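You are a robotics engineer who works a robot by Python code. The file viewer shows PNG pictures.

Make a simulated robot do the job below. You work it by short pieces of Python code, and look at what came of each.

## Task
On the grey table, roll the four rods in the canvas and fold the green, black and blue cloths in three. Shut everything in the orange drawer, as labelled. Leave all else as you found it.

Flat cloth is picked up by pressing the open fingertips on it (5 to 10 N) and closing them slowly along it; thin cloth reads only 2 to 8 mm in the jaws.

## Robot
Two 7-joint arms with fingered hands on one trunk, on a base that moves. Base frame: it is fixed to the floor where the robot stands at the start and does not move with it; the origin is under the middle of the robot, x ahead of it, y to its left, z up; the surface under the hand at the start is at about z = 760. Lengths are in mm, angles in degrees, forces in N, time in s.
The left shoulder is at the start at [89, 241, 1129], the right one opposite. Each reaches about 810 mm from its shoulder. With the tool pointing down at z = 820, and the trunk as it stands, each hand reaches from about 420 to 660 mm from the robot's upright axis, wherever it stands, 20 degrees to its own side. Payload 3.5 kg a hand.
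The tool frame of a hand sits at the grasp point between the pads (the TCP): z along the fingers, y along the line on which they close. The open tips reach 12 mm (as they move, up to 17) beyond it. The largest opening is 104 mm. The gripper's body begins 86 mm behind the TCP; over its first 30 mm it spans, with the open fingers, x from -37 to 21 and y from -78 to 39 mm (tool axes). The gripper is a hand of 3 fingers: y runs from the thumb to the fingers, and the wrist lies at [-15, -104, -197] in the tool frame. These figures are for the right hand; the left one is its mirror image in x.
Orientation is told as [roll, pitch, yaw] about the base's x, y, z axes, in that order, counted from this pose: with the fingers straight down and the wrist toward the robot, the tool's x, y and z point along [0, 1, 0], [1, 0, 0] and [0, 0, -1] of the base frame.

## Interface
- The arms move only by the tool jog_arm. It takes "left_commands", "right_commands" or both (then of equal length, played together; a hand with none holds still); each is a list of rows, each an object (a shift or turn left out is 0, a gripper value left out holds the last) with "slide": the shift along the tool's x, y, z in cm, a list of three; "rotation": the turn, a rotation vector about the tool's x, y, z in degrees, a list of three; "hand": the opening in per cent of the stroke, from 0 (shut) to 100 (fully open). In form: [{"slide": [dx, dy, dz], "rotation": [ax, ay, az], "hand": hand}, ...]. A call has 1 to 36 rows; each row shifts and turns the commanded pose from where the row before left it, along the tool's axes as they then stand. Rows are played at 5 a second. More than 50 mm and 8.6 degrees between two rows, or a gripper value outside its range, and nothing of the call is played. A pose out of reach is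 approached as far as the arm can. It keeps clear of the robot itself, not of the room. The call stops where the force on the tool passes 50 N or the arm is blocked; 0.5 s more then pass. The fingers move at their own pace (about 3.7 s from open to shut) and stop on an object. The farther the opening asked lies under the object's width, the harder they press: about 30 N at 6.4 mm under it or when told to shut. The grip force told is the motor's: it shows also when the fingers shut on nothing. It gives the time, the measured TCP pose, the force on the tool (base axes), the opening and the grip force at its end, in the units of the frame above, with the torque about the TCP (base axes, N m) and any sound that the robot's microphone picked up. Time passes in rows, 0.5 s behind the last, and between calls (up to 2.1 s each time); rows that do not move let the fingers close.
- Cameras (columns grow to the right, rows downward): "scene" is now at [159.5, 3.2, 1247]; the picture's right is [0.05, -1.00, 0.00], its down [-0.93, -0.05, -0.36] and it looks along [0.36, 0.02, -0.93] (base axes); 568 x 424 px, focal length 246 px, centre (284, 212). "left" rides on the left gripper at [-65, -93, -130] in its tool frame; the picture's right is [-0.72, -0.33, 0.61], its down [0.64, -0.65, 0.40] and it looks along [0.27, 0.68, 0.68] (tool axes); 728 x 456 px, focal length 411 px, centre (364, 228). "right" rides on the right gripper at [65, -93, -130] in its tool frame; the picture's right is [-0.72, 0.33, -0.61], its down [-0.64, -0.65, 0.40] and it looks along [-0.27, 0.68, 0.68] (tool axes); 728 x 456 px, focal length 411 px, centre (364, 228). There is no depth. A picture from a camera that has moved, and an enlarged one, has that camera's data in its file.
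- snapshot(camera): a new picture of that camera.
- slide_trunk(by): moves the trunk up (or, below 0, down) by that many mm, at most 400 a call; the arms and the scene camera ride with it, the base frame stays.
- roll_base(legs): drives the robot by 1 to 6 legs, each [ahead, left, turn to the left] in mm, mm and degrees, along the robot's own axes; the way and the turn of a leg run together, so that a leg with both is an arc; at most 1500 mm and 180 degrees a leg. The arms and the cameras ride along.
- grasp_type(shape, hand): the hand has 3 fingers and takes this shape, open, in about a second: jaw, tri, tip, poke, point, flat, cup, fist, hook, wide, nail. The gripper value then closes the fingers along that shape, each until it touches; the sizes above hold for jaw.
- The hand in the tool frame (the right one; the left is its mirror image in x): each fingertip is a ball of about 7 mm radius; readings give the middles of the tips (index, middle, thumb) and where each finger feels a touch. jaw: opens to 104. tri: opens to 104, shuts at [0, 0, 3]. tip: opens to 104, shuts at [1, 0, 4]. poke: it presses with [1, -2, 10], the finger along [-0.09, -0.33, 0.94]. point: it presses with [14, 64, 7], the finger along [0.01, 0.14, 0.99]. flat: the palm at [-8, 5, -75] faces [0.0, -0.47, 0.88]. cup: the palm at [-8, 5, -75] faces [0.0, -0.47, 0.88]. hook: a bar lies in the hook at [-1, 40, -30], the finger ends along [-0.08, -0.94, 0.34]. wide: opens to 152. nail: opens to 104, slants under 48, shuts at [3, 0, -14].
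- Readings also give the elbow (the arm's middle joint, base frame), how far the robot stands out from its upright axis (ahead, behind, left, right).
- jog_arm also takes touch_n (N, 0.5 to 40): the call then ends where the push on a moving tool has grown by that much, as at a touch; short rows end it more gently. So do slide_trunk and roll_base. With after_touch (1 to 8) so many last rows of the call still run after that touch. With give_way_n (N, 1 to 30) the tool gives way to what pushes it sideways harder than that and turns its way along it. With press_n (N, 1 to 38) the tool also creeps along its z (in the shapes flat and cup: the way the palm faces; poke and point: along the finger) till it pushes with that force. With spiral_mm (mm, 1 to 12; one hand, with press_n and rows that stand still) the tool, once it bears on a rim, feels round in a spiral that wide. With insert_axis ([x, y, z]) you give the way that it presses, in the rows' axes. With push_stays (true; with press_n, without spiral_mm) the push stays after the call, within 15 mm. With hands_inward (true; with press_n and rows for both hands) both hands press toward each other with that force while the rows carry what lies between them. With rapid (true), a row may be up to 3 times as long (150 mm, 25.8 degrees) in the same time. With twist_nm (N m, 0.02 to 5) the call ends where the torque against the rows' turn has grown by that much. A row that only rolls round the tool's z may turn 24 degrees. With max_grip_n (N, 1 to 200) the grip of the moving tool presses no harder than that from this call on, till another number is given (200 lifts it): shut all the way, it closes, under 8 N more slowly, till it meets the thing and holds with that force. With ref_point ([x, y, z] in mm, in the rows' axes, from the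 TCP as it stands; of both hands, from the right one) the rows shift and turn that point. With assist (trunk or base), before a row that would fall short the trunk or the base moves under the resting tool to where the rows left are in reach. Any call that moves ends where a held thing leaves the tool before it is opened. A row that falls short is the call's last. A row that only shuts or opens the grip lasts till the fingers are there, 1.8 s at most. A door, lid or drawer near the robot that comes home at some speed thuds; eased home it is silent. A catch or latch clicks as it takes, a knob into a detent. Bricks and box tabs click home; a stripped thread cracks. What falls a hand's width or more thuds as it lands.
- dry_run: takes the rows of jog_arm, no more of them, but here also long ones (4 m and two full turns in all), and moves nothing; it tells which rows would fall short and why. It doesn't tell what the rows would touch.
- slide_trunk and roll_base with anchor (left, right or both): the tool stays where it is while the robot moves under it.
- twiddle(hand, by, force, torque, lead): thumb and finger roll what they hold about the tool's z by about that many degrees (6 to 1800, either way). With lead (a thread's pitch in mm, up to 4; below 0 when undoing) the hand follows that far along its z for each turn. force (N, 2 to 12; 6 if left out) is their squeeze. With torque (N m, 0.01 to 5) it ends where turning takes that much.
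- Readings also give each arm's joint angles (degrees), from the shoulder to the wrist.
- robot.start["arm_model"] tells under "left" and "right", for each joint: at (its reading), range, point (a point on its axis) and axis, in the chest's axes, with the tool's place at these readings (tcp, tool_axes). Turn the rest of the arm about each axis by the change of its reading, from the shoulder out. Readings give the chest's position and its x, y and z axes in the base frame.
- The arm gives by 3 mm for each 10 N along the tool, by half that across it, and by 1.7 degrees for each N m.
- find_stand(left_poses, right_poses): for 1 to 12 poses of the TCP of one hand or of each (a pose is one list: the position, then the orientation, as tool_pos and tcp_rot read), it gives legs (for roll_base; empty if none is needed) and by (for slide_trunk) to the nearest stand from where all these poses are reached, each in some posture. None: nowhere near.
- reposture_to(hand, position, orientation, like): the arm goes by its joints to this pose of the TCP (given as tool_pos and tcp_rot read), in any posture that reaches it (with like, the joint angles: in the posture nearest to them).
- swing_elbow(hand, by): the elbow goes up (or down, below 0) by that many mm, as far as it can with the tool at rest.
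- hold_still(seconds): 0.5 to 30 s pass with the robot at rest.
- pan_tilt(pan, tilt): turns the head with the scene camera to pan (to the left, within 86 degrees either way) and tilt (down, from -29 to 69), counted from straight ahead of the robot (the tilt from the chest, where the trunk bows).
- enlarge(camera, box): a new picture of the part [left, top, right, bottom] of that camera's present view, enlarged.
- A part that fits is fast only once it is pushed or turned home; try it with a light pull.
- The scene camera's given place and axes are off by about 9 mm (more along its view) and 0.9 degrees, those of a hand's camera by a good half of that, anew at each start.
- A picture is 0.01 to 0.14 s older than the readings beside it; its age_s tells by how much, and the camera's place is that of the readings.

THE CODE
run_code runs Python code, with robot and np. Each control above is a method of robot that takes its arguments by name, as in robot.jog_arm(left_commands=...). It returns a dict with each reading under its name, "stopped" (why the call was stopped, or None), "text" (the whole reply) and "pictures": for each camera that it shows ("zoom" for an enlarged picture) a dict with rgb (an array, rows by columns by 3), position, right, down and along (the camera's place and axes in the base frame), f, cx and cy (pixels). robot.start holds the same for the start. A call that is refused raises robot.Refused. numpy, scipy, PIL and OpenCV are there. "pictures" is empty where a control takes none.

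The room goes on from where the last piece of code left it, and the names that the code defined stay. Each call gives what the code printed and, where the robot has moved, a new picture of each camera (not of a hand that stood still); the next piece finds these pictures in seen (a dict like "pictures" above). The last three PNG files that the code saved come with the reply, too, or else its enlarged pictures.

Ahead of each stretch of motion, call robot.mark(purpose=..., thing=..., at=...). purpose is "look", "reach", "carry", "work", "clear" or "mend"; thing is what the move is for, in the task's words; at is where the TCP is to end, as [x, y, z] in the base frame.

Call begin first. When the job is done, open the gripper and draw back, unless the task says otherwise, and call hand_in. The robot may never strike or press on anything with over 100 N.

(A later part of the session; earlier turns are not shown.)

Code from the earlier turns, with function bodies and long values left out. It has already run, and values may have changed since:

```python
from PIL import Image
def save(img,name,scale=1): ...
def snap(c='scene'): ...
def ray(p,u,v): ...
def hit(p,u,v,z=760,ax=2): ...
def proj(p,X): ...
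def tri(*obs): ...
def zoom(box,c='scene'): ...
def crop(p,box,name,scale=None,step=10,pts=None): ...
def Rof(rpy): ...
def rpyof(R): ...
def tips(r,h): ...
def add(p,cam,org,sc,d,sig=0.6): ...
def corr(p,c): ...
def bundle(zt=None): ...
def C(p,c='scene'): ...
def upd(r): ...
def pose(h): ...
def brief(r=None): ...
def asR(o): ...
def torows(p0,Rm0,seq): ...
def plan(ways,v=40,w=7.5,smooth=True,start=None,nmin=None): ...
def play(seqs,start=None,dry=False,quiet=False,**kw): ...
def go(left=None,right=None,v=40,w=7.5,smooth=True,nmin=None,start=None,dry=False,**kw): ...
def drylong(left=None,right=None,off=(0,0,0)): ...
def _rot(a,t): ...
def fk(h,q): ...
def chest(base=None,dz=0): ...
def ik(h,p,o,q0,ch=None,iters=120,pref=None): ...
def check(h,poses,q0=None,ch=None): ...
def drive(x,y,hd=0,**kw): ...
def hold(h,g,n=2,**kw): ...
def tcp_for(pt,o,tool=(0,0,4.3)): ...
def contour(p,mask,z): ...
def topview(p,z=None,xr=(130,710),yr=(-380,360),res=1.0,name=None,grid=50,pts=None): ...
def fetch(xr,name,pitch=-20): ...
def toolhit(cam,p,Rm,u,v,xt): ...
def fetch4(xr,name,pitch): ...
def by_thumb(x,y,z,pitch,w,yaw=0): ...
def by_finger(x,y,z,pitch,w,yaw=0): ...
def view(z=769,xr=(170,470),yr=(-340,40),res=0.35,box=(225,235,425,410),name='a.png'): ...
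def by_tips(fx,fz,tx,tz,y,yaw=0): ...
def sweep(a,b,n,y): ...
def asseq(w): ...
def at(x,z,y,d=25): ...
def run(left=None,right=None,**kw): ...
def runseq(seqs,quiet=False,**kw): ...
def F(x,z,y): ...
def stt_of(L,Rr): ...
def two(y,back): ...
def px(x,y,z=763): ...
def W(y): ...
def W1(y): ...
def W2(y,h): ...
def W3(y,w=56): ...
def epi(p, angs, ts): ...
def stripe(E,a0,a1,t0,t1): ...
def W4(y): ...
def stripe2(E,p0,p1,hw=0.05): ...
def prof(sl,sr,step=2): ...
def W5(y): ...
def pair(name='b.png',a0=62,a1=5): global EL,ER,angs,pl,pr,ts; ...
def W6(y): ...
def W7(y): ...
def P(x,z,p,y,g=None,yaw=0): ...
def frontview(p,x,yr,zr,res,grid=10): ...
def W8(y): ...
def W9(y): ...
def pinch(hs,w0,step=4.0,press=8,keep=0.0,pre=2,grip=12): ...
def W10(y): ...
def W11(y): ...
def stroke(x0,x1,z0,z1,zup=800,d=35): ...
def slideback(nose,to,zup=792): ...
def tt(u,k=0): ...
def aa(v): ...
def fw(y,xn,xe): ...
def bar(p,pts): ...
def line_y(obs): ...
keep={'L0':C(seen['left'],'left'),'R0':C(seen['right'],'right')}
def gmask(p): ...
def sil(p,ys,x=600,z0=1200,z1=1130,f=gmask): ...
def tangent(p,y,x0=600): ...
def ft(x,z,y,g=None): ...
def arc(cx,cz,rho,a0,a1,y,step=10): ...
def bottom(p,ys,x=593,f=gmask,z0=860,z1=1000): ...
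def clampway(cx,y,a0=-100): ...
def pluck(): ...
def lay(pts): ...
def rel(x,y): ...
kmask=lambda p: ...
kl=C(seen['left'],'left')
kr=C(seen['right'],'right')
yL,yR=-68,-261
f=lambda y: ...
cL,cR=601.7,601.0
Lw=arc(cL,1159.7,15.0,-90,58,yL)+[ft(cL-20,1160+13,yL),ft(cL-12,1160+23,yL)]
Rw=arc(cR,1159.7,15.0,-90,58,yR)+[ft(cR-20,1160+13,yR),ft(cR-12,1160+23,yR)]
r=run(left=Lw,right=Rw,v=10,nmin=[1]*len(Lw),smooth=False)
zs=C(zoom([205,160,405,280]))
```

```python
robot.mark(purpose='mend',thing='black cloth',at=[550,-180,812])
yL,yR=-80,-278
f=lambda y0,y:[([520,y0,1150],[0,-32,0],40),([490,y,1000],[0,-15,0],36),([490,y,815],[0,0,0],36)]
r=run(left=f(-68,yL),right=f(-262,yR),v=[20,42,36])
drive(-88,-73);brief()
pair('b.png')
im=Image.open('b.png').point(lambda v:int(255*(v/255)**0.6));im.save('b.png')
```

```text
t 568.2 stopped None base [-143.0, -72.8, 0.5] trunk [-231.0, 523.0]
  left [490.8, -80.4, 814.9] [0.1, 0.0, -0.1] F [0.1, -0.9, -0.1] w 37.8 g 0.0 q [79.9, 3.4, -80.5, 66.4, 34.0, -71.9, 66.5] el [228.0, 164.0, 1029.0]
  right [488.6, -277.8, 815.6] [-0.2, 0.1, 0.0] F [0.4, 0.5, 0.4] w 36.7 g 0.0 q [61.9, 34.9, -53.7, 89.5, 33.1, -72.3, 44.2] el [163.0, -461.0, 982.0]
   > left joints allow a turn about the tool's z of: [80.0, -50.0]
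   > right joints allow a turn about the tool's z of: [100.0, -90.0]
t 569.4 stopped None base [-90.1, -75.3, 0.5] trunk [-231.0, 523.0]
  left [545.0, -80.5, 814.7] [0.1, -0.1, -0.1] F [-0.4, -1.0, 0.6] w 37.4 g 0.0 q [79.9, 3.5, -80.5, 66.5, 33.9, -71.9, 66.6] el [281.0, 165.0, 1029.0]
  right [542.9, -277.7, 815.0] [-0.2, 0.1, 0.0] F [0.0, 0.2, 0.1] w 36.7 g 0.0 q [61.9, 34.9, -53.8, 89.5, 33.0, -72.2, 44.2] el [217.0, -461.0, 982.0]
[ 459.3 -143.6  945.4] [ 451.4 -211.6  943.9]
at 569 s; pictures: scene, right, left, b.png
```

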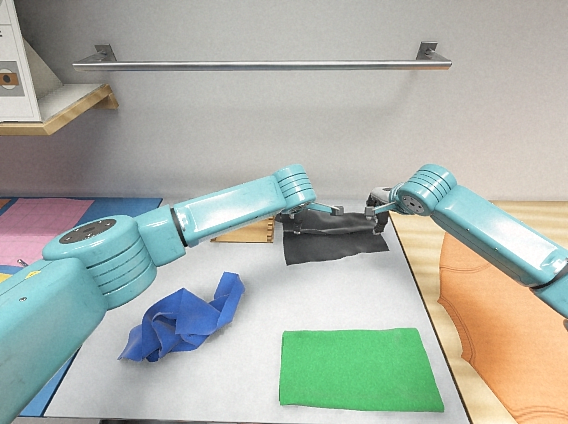

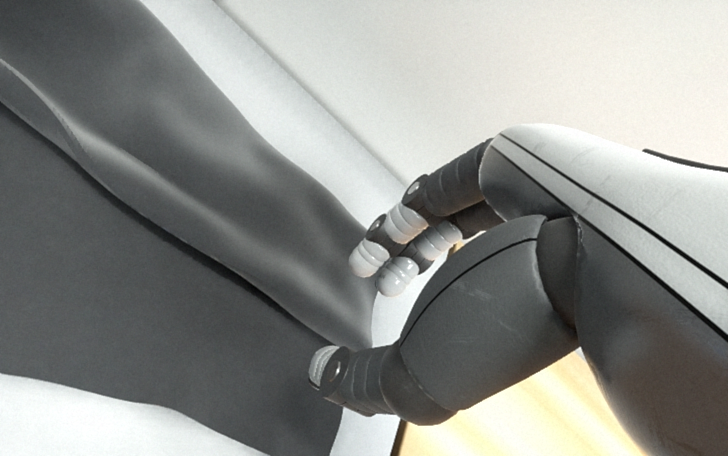

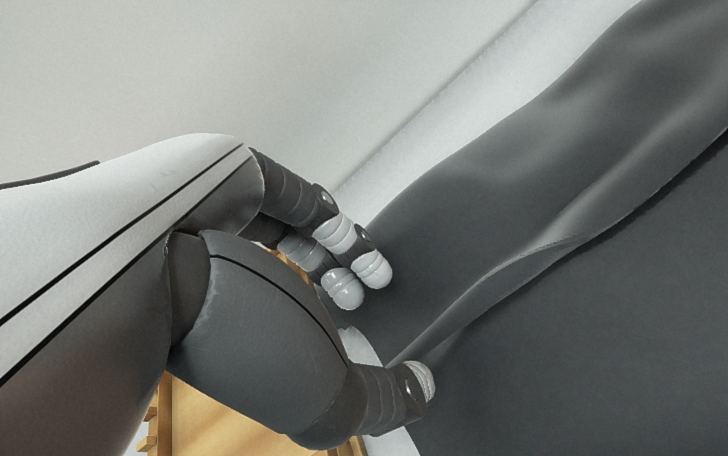

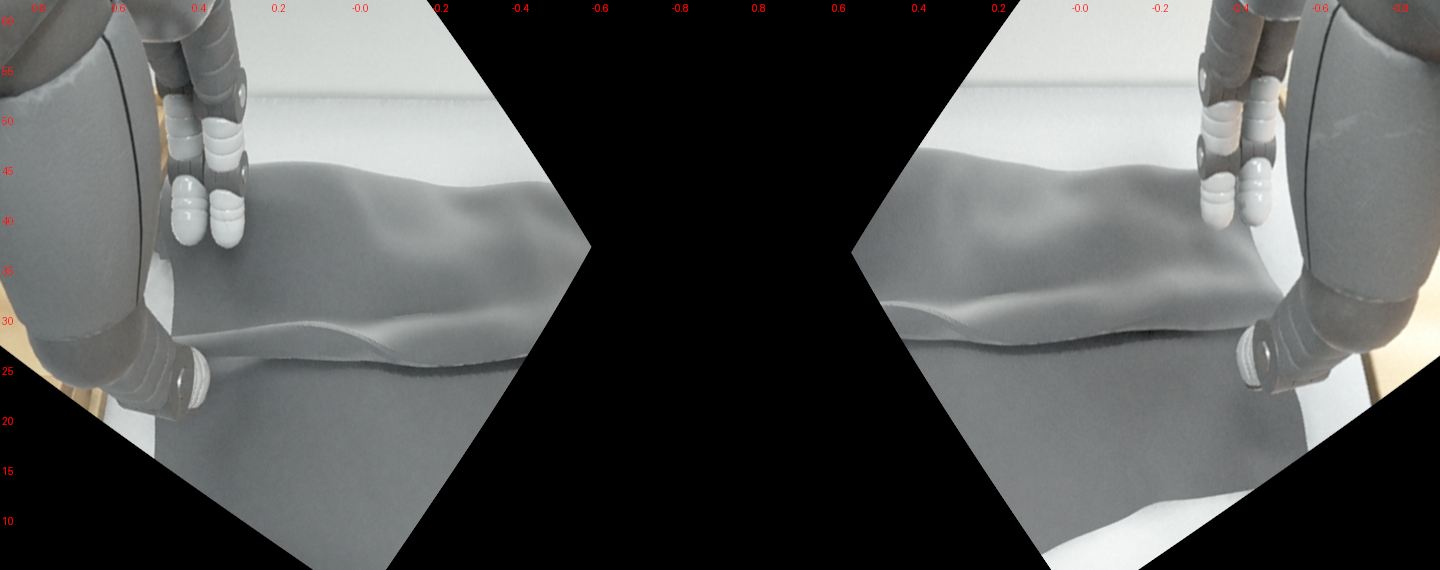

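```python
def enh(p,name,size=(1456,912),lo=30,hi=170):
    a=p['rgb'].astype(float);a=np.clip((a-lo)/(hi-lo),0,1)**0.8*255
    Image.fromarray(a.astype(np.uint8)).resize(size,Image.BICUBIC).save(name)
zl=C(zoom([330,190,650,390],'left'),'left');enh(zl,'a.png')
zr=C(zoom([0,30,240,180],'right'),'right');enh(zr,'b.png')
zr2=C(zoom([200,230,440,380],'right'),'right');enh(zr2,'c.png')
```

```text
at 569 s; pictures: a.png, b.png, c.png
```

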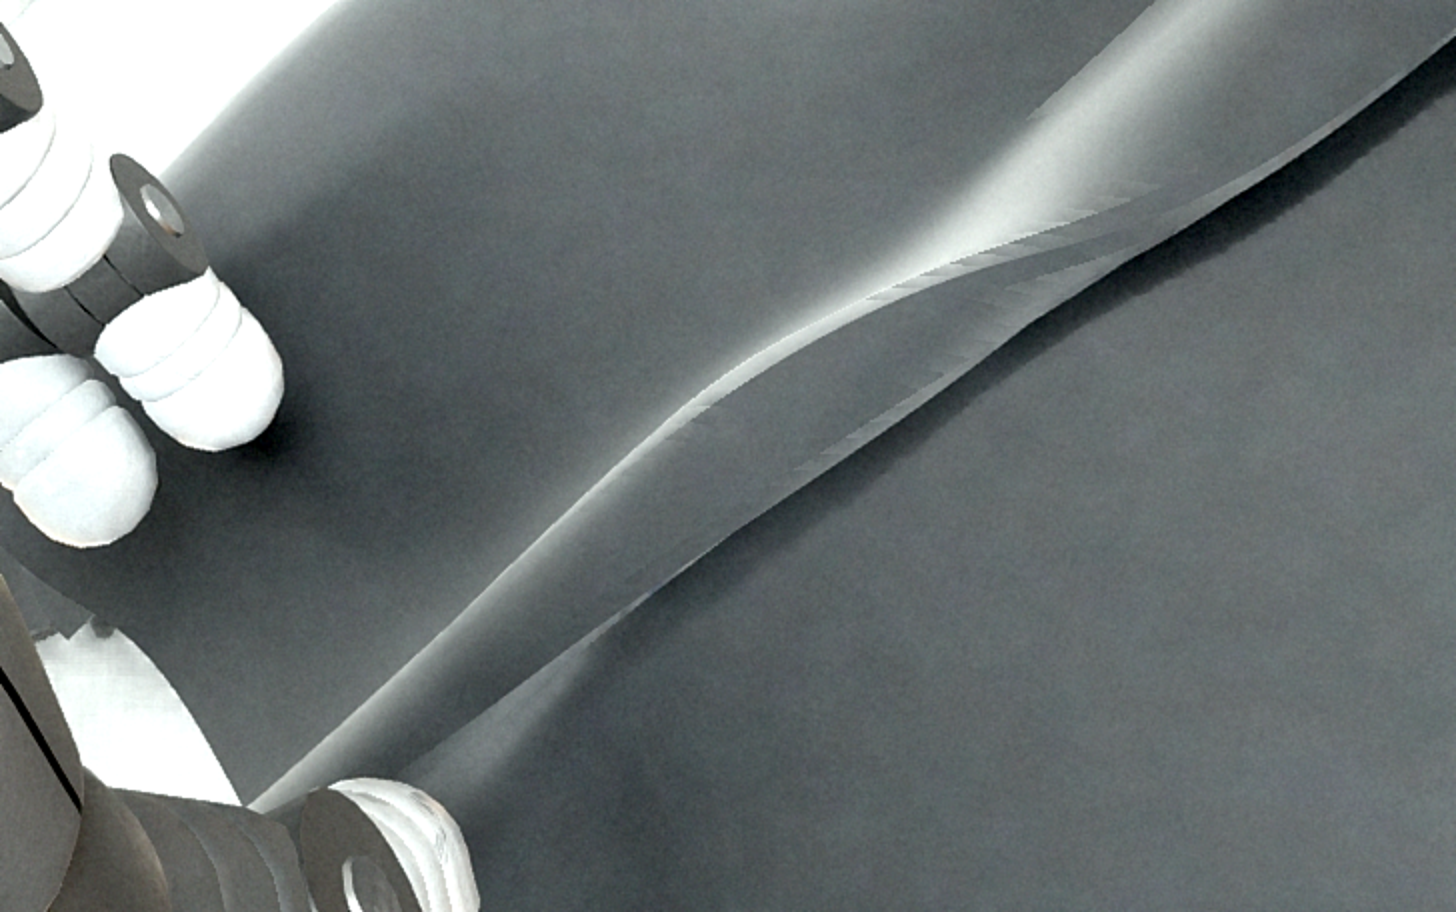

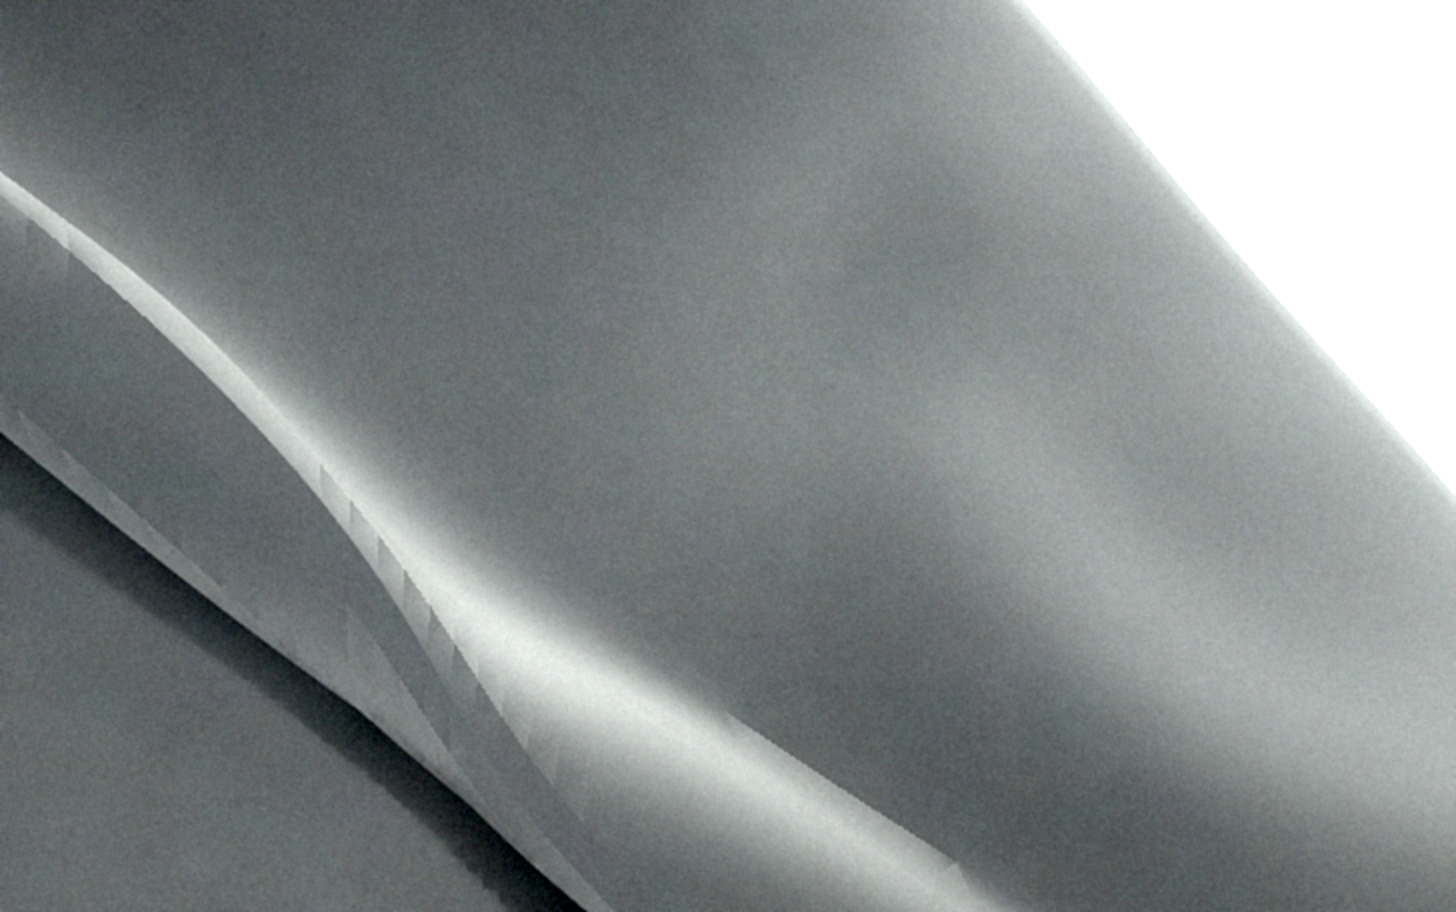

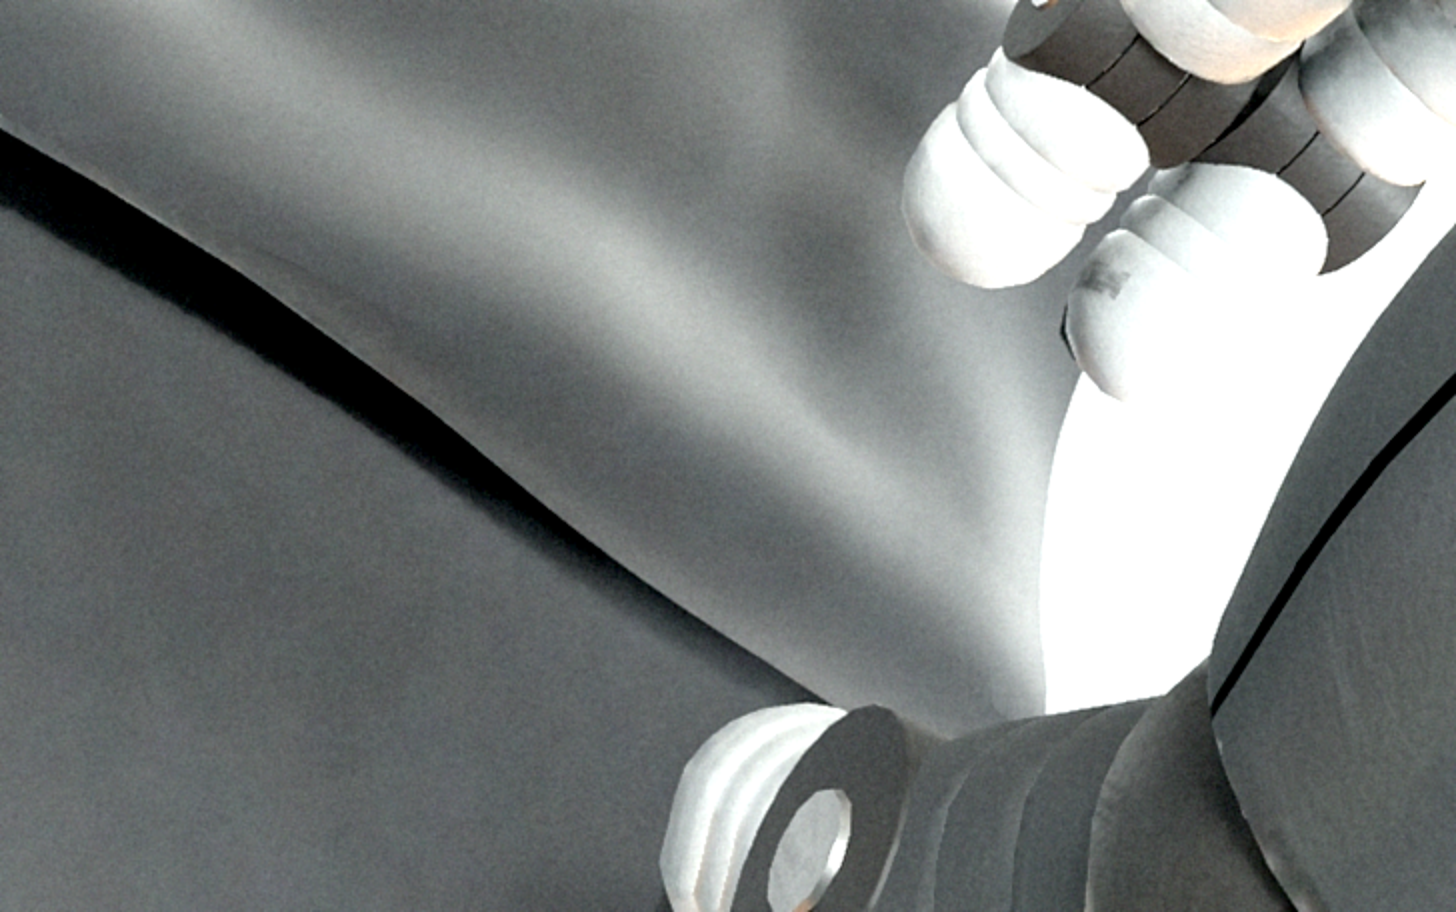

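```python
robot.mark(purpose='mend',thing='black cloth (pull the pleat out)',at=[540,-180,773])
Lw=[by_tips(575,790,528,790,yL),by_tips(575,770.5,528,770,yL)]
Rw=[by_tips(586,792,530,792,yR),by_tips(586,772,530,770,yR)]
r=run(left=Lw,right=Rw,v=[12,6],smooth=False)
def spread(dw,w0,n,press=6,keep=1):
    cmd={}
    for h in dw:
        rows=[{},{}]
        for k in range(1,n+1): rows.append({'slide':[0,-keep*dw[h]/n/20,0],'hand':float(min(100,(w0[h]+dw[h]*k/n)/104*100))})
        cmd[h+'_commands']=rows+[{}]
    return upd(robot.jog_arm(**cmd,press_n=press))
r=spread({'left':30,'right':62},{'left':32,'right':41},13);brief();print(tips(r,'left'),tips(r,'right'))
pair('b.png');Image.open('b.png').point(lambda v:int(255*(v/255)**0.6)).save('b.png')
zs=C(zoom([265,185,405,290]));topview(zs,z=762,xr=(390,690),yr=(-360,0),res=0.33,grid=20).point(lambda v:int(255*(v/255)**0.65)).save('a.png')
```

```text
t 570.9 stopped None base [-89.8, -75.3, 0.5] trunk [-231.0, 523.0]
  left [551.6, -79.7, 774.6] [0.0, -1.1, -0.1] F [-0.3, -1.4, 0.5] w 31.4 g 0.0 q [76.3, 1.5, -81.8, 60.3, 30.1, -65.8, 67.0] el [274.0, 154.0, 1011.0]
  right [558.3, -278.0, 774.4] [-0.1, -2.6, -0.1] F [0.0, -0.2, 1.3] w 40.7 g 0.1 q [58.7, 32.4, -54.7, 82.9, 27.8, -63.5, 44.4] el [213.0, -449.0, 966.0]
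   > left joints allow a turn about the tool's z of: [70.0, -40.0]
   > right joints allow a turn about the tool's z of: [90.0, -80.0]
t 574.6 stopped None base [-89.9, -75.3, 0.5] trunk [-231.0, 523.0]
  left [536.6, -80.3, 772.4] [0.0, -1.1, -0.1] F [0.3, -1.5, 5.9] w 63.6 g 0.1 q [75.0, 3.3, -81.9, 65.3, 28.5, -68.2, 69.2] el [271.0, 163.0, 1005.0]
  right [527.9, -277.2, 770.7] [0.0, -2.7, -0.1] F [0.3, -0.2, 5.0] w 92.9 g 0.1 q [54.7, 35.8, -54.2, 91.3, 25.7, -66.0, 48.1] el [195.0, -465.0, 958.0]
   > left joints allow a turn about the tool's z of: [80.0, -40.0]
   > right joints allow a turn about the tool's z of: [110.0, -100.0]
[[574.7 -86.1 769.3]
 [575.1 -69.2 769.1]
 [495.7 -79.9 768.7]] [[ 585.2 -271.6  769.8]
 [ 586.9 -288.4  769.2]
 [ 468.5 -275.3  767.8]]
[ 448.5 -143.   901.5] [ 430.3 -211.5  895. ]
at 576 s; pictures: scene, right, left, b.png, a.png
```

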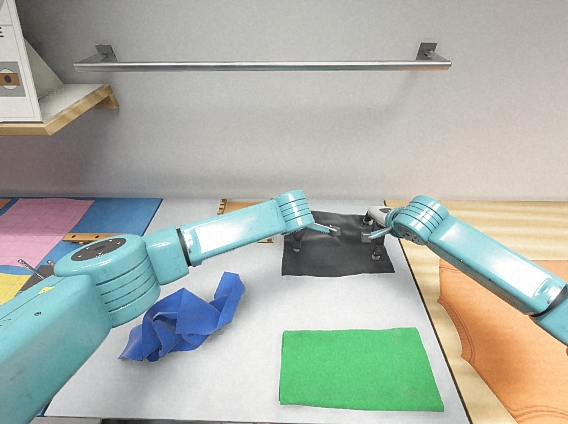

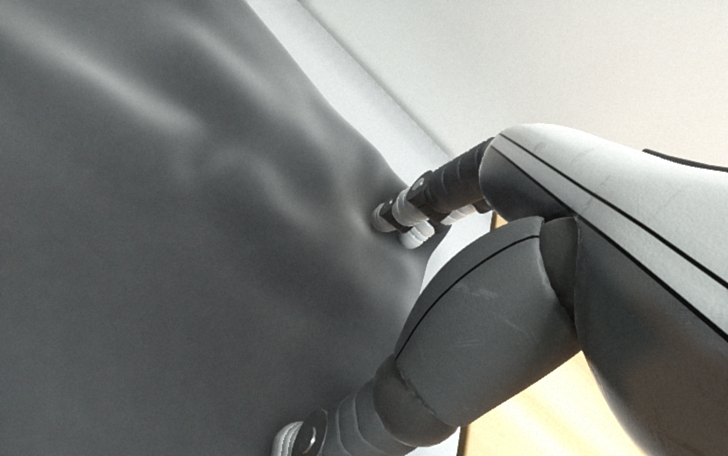

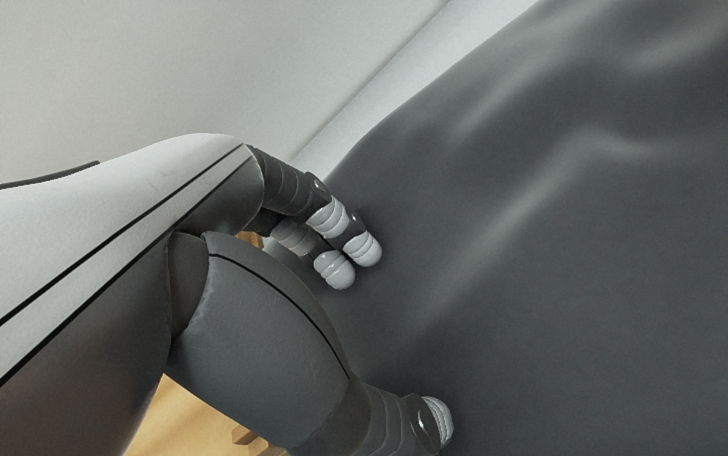

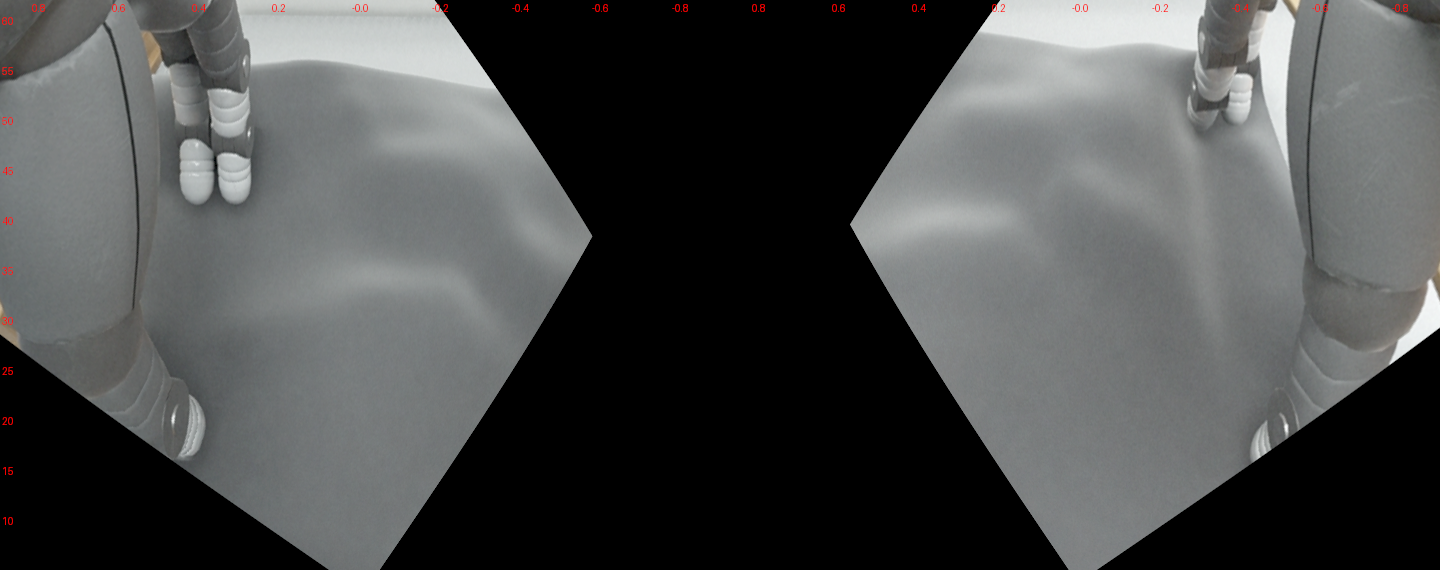

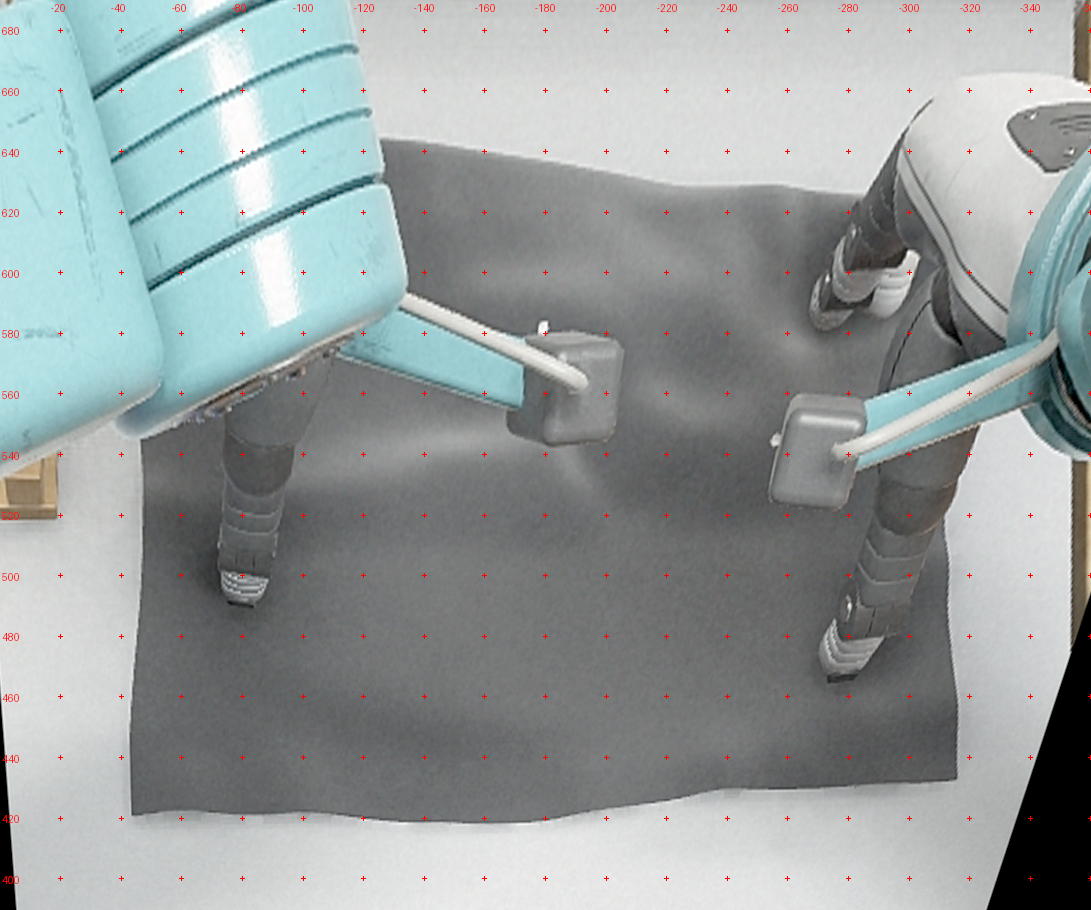

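```python
robot.mark(purpose='reach',thing='black cloth',at=[556,-180,772])
Lw=[by_tips(575,778,497,778,yL),by_tips(564,779,506,779,yL),by_tips(561,776,509,776,yL),by_tips(561,769.3,509,769.0,yL)]
Rw=[by_tips(586,779,470,778,yR),by_tips(575,780,510,780,yR),by_tips(571,776,519,776,yR),by_tips(571,769.3,519,769.0,yR)]
Lw[0]=(Lw[0][0],Lw[0][1],None);Rw[0]=(Rw[0][0],Rw[0][1],None)
r=run(left=Lw,right=Rw,v=[6,6,6,4],nmin=[0,8,3,0],smooth=False);print(tips(r,'left'),tips(r,'right'))
r=pinch(['left','right'],37,step=3.7,press=7,keep=1,grip=12);brief();print(tips(r,'left'),tips(r,'right'))
pair('b.png');Image.open('b.png').point(lambda v:int(255*(v/255)**0.6)).save('b.png')
```

```text
t 579.1 stopped None base [-89.9, -75.3, 0.5] trunk [-231.0, 523.0]
  left [534.9, -80.3, 772.9] [0.0, -1.3, 0.3] F [-0.4, -0.3, 6.5] w 37.0 g 0.0 q [74.7, 3.4, -81.7, 65.9, 27.9, -68.8, 69.8] el [271.0, 164.0, 1003.0]
  right [545.1, -278.1, 772.8] [0.0, -1.3, 0.0] F [-0.5, -0.4, 5.4] w 36.7 g 0.0 q [57.3, 33.3, -53.8, 85.3, 28.4, -65.4, 44.4] el [207.0, -453.0, 963.0]
   > left_touch: [-, -, [-3.0, -30.0, 12.3]]
   > left joints allow a turn about the tool's z of: [80.0, -50.0]
   > right joints allow a turn about the tool's z of: [90.0, -80.0]
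[[561.1 -85.8 769.5]
 [560.8 -69.4 769.7]
 [508.8 -80.3 769.6]] [[ 569.4 -272.3  769.3]
 [ 570.3 -289.9  769.6]
 [ 519.8 -277.9  769.4]]
t 582.5 stopped None base [-89.8, -75.3, 0.5] trunk [-231.0, 523.0]
  left [553.6, -80.6, 770.7] [-0.2, -1.7, 0.3] F [0.0, -2.0, 7.7] w 8.9 g 12.1 q [75.3, 0.8, -80.8, 58.7, 28.5, -64.9, 66.9] el [272.0, 150.0, 1007.0]
  right [563.5, -277.6, 771.7] [0.2, -1.3, 0.0] F [-1.0, 0.9, 6.8] w 9.9 g 12.3 q [59.3, 30.7, -53.7, 79.3, 29.3, -63.3, 41.8] el [218.0, -441.0, 966.0]
   > left_mean force: [-1.04, -1.1, 6.66]
   > right_mean force: [-1.73, -0.01, 7.54]
   > left joints allow a turn about the tool's z of: [70.0, -40.0]
   > right joints allow a turn about the tool's z of: [80.0, -70.0]
[[561.2 -85.5 767.8]
 [561.9 -69.2 768.8]
 [547.6 -79.4 770.2]] [[ 570.8 -272.6  769.8]
 [ 572.1 -288.9  770.2]
 [ 557.8 -277.1  770.9]]
[ 464.7 -143.8  899.2] [ 468.9 -212.8  898.6]
at 582 s; pictures: scene, right, left, b.png
```

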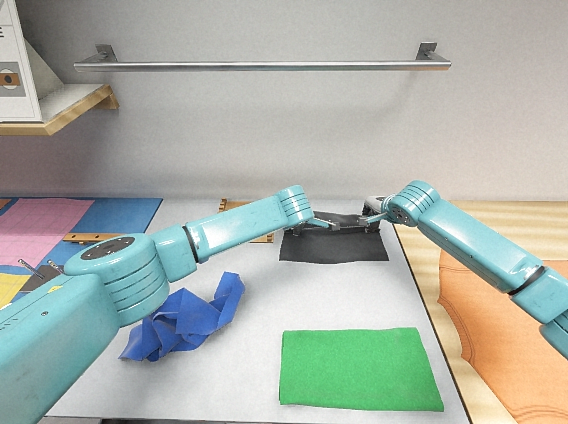

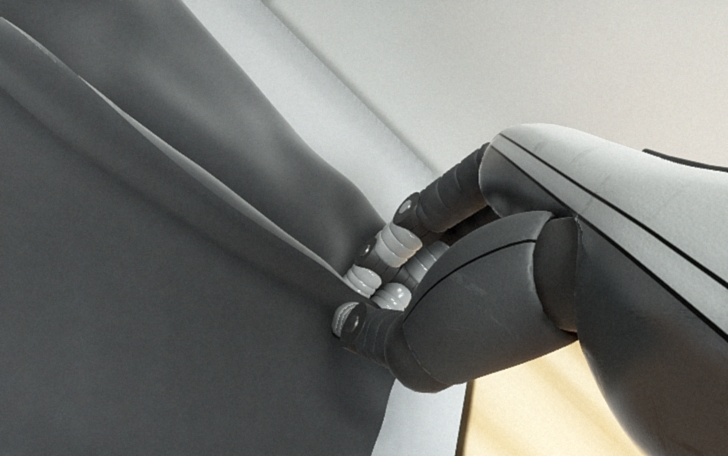

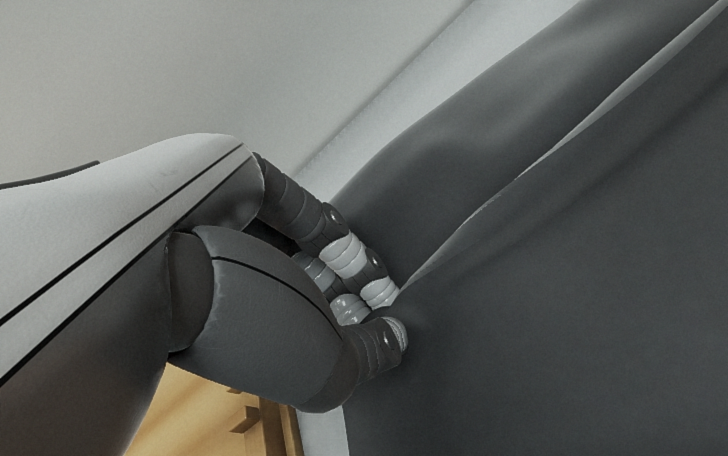

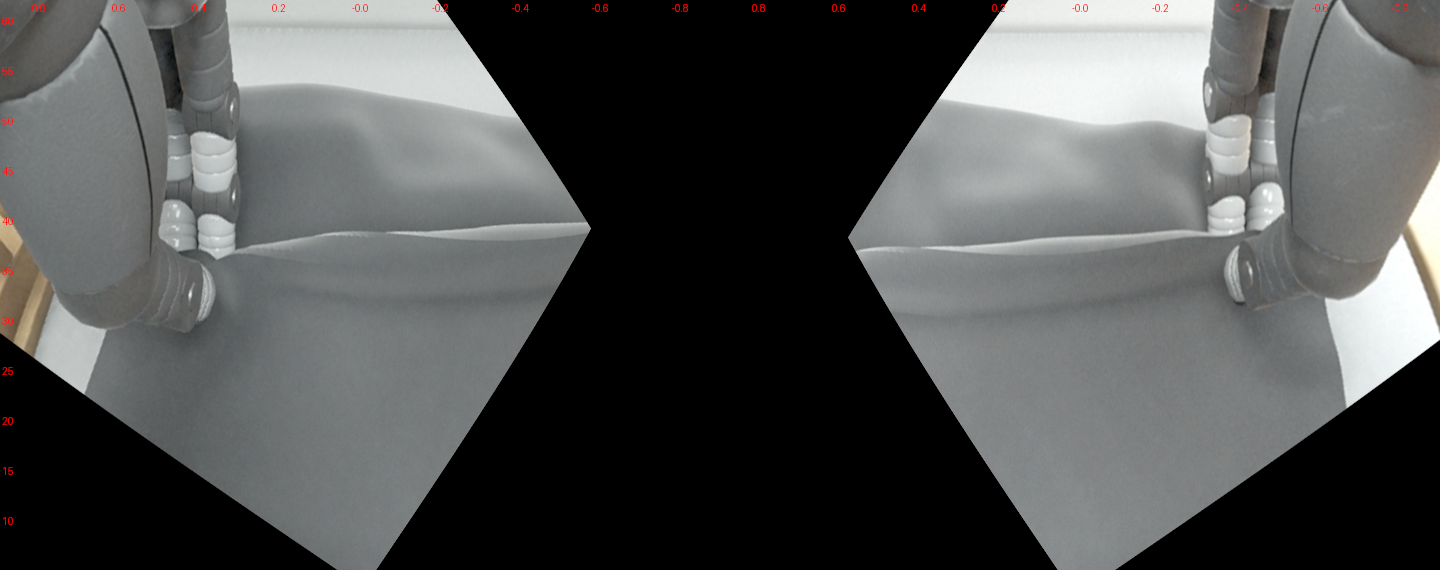

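```python
robot.mark(purpose='carry',thing='black cloth',at=[420,-180,1040])
r=run(left=[([555,yL,785],[0,-2,0],None),([556,yL,830],[0,-4,0],None)],right=[([563,yR,785],[0,-2,0],None),([558,yR,830],[0,-4,0],None)],v=[5,10])
```

```text
t 584.6 stopped None base [-89.8, -75.3, 0.5] trunk [-231.0, 523.0]
  left [556.7, -78.6, 825.9] [0.2, -3.5, -0.3] F [-0.2, -2.2, 0.1] w 5.7 g 12.1 q [79.0, 3.6, -78.2, 67.1, 29.4, -71.8, 66.0] el [280.0, 166.0, 1026.0]
  right [558.5, -279.1, 825.4] [-0.3, -3.5, 0.0] F [0.1, 0.8, -0.1] w 3.0 g 12.4 q [61.2, 33.8, -51.4, 88.6, 29.9, -70.5, 43.1] el [218.0, -455.9, 979.0]
   > left joints allow a turn about the tool's z of: [80.0, -50.0]
   > right joints allow a turn about the tool's z of: [100.0, -90.0]
at 585 s; pictures: scene, right, left
```

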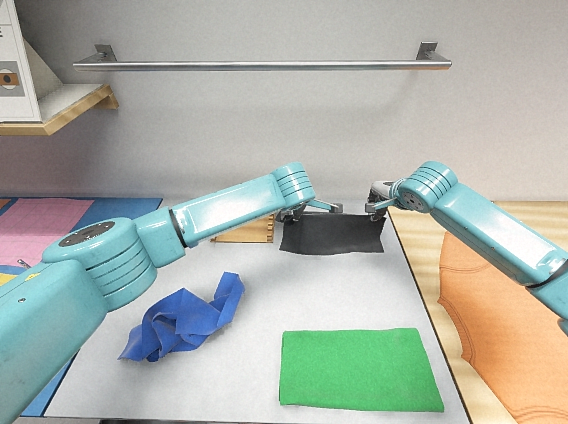

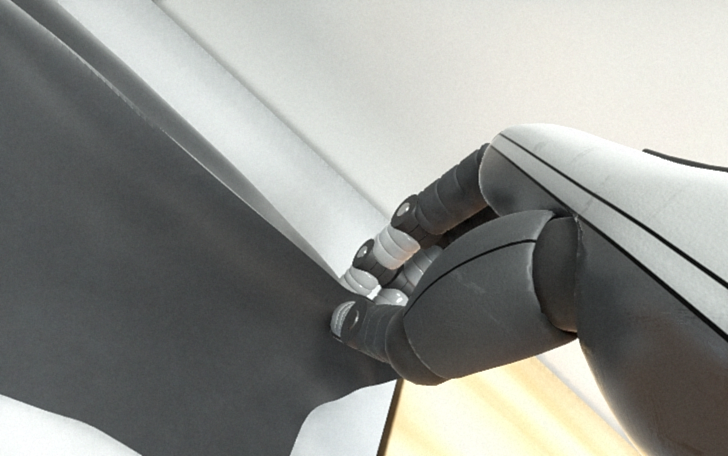

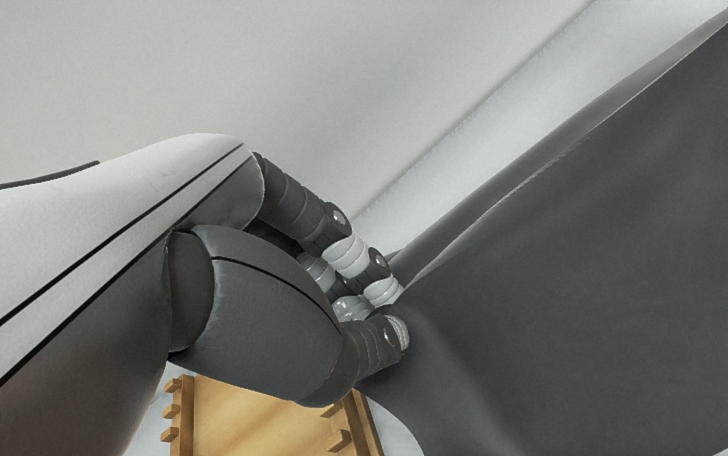

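```python
f=lambda y:[([560,y,900],[0,-8,0],None),([552,y,990],[0,-16,0],None),([530,y,1045],[0,-22,0],None)]
r=run(left=f(yL),right=f(yR),v=[16,18,18])
drive(-215,-85);brief()
zs=C(zoom([230,110,490,305]));Image.fromarray(zs['rgb']).resize((1136,848),Image.BICUBIC).point(lambda v:int(255*(v/255)**0.65)).save('b.png')
```

```text
t 587.7 stopped None base [-89.8, -75.3, 0.5] trunk [-231.0, 523.0]
  left [530.1, -80.2, 1044.3] [0.0, -21.9, 0.1] F [0.1, -1.3, -0.3] w 5.5 g 11.7 q [95.4, 9.4, -73.0, 94.5, 27.2, -92.7, 72.5] el [298.0, 197.0, 1112.0]
  right [529.3, -278.2, 1045.4] [0.0, -22.2, 0.1] F [0.5, 0.4, -0.4] w 2.7 g 11.7 q [73.1, 41.0, -42.7, 115.1, 30.8, -87.6, 48.2] el [227.0, -490.0, 1039.0]
   > left joints allow a turn about the tool's z of: [130.0, -80.0]
   > right joints allow a turn about the tool's z of: [40.0, -200.0]
t 589.4 stopped None base [-217.5, -78.6, 0.5] trunk [-231.0, 523.0]
  left [401.8, -90.2, 1044.1] [0.0, -21.9, 0.1] F [0.0, -1.4, 0.0] w 5.5 g 11.9 q [95.4, 9.3, -73.0, 94.4, 27.3, -92.7, 72.4] el [170.0, 187.0, 1112.0]
  right [401.1, -287.8, 1045.0] [0.0, -22.1, 0.0] F [0.3, 0.4, -0.6] w 2.7 g 11.7 q [73.1, 41.0, -42.7, 115.0, 30.9, -87.6, 48.2] el [98.0, -500.0, 1039.0]
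at 589 s; pictures: scene, right, left, b.png
```

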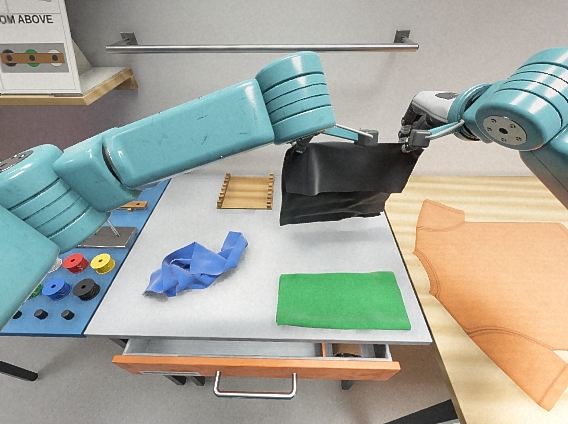

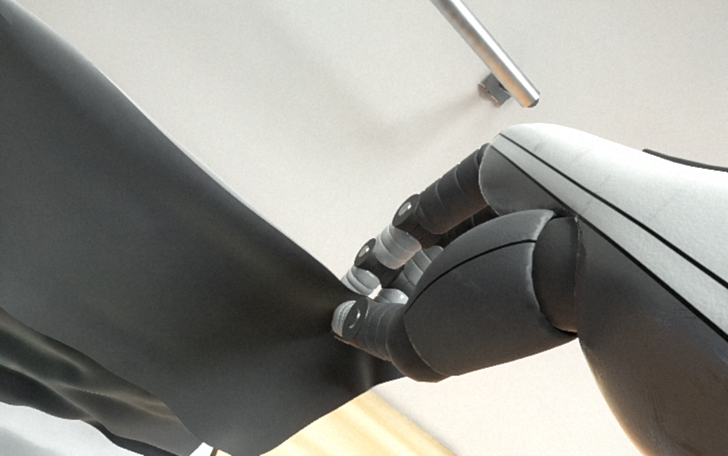

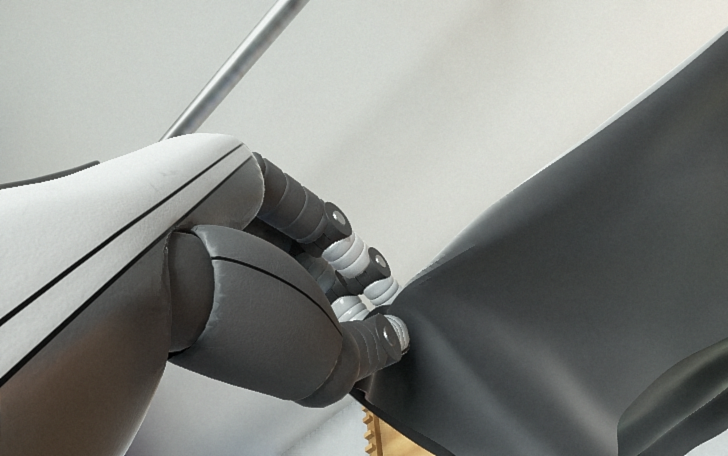

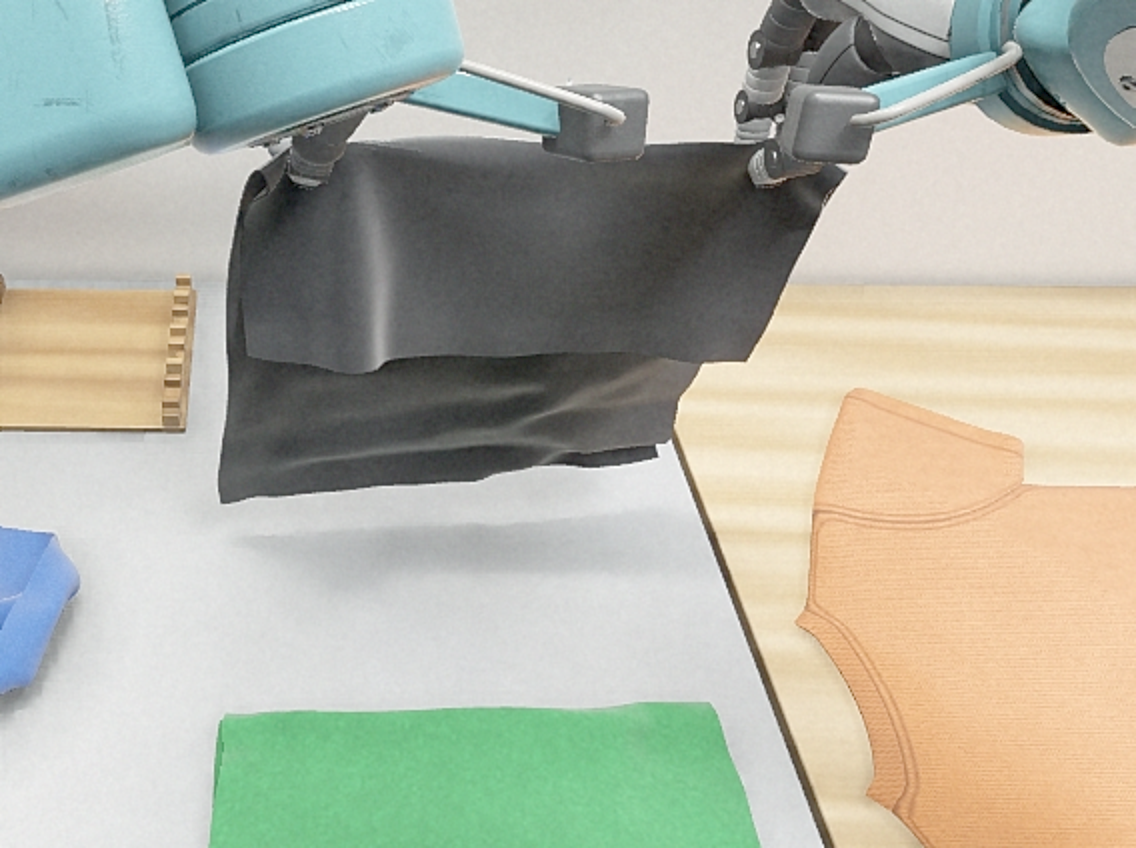

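```python
for x in(390,410,430,450):
    print(x,[np.round(hit(zs,u/2,v/2,x,0))[1:] for u,v in[(248,357),(747,361),(222,502),(657,457),(672,440),(450,483)]])
zr=C(zoom([0,290,280,456],'right'),'right');enh(zr,'a.png',lo=10,hi=150)
z2=C(zoom([270,170,410,240]));enh(z2,'b.png',size=(1420,1060),lo=10,hi=150)
```

```text
390 [array([-64., 940.]), array([-309.,  939.]), array([-49., 833.]), array([-283.,  871.]), array([-287.,  884.]), array([-175.,  850.])]
410 [array([-64., 923.]), array([-321.,  922.]), array([-48., 811.]), array([-293.,  851.]), array([-298.,  864.]), array([-180.,  828.])]
430 [array([-64., 906.]), array([-332.,  905.]), array([-47., 788.]), array([-304.,  831.]), array([-309.,  845.]), array([-186.,  807.])]
450 [array([-63., 889.]), array([-344.,  888.]), array([-46., 766.]), array([-315.,  810.]), array([-320.,  825.]), array([-191.,  786.])]
at 593 s; pictures: a.png, b.png
```

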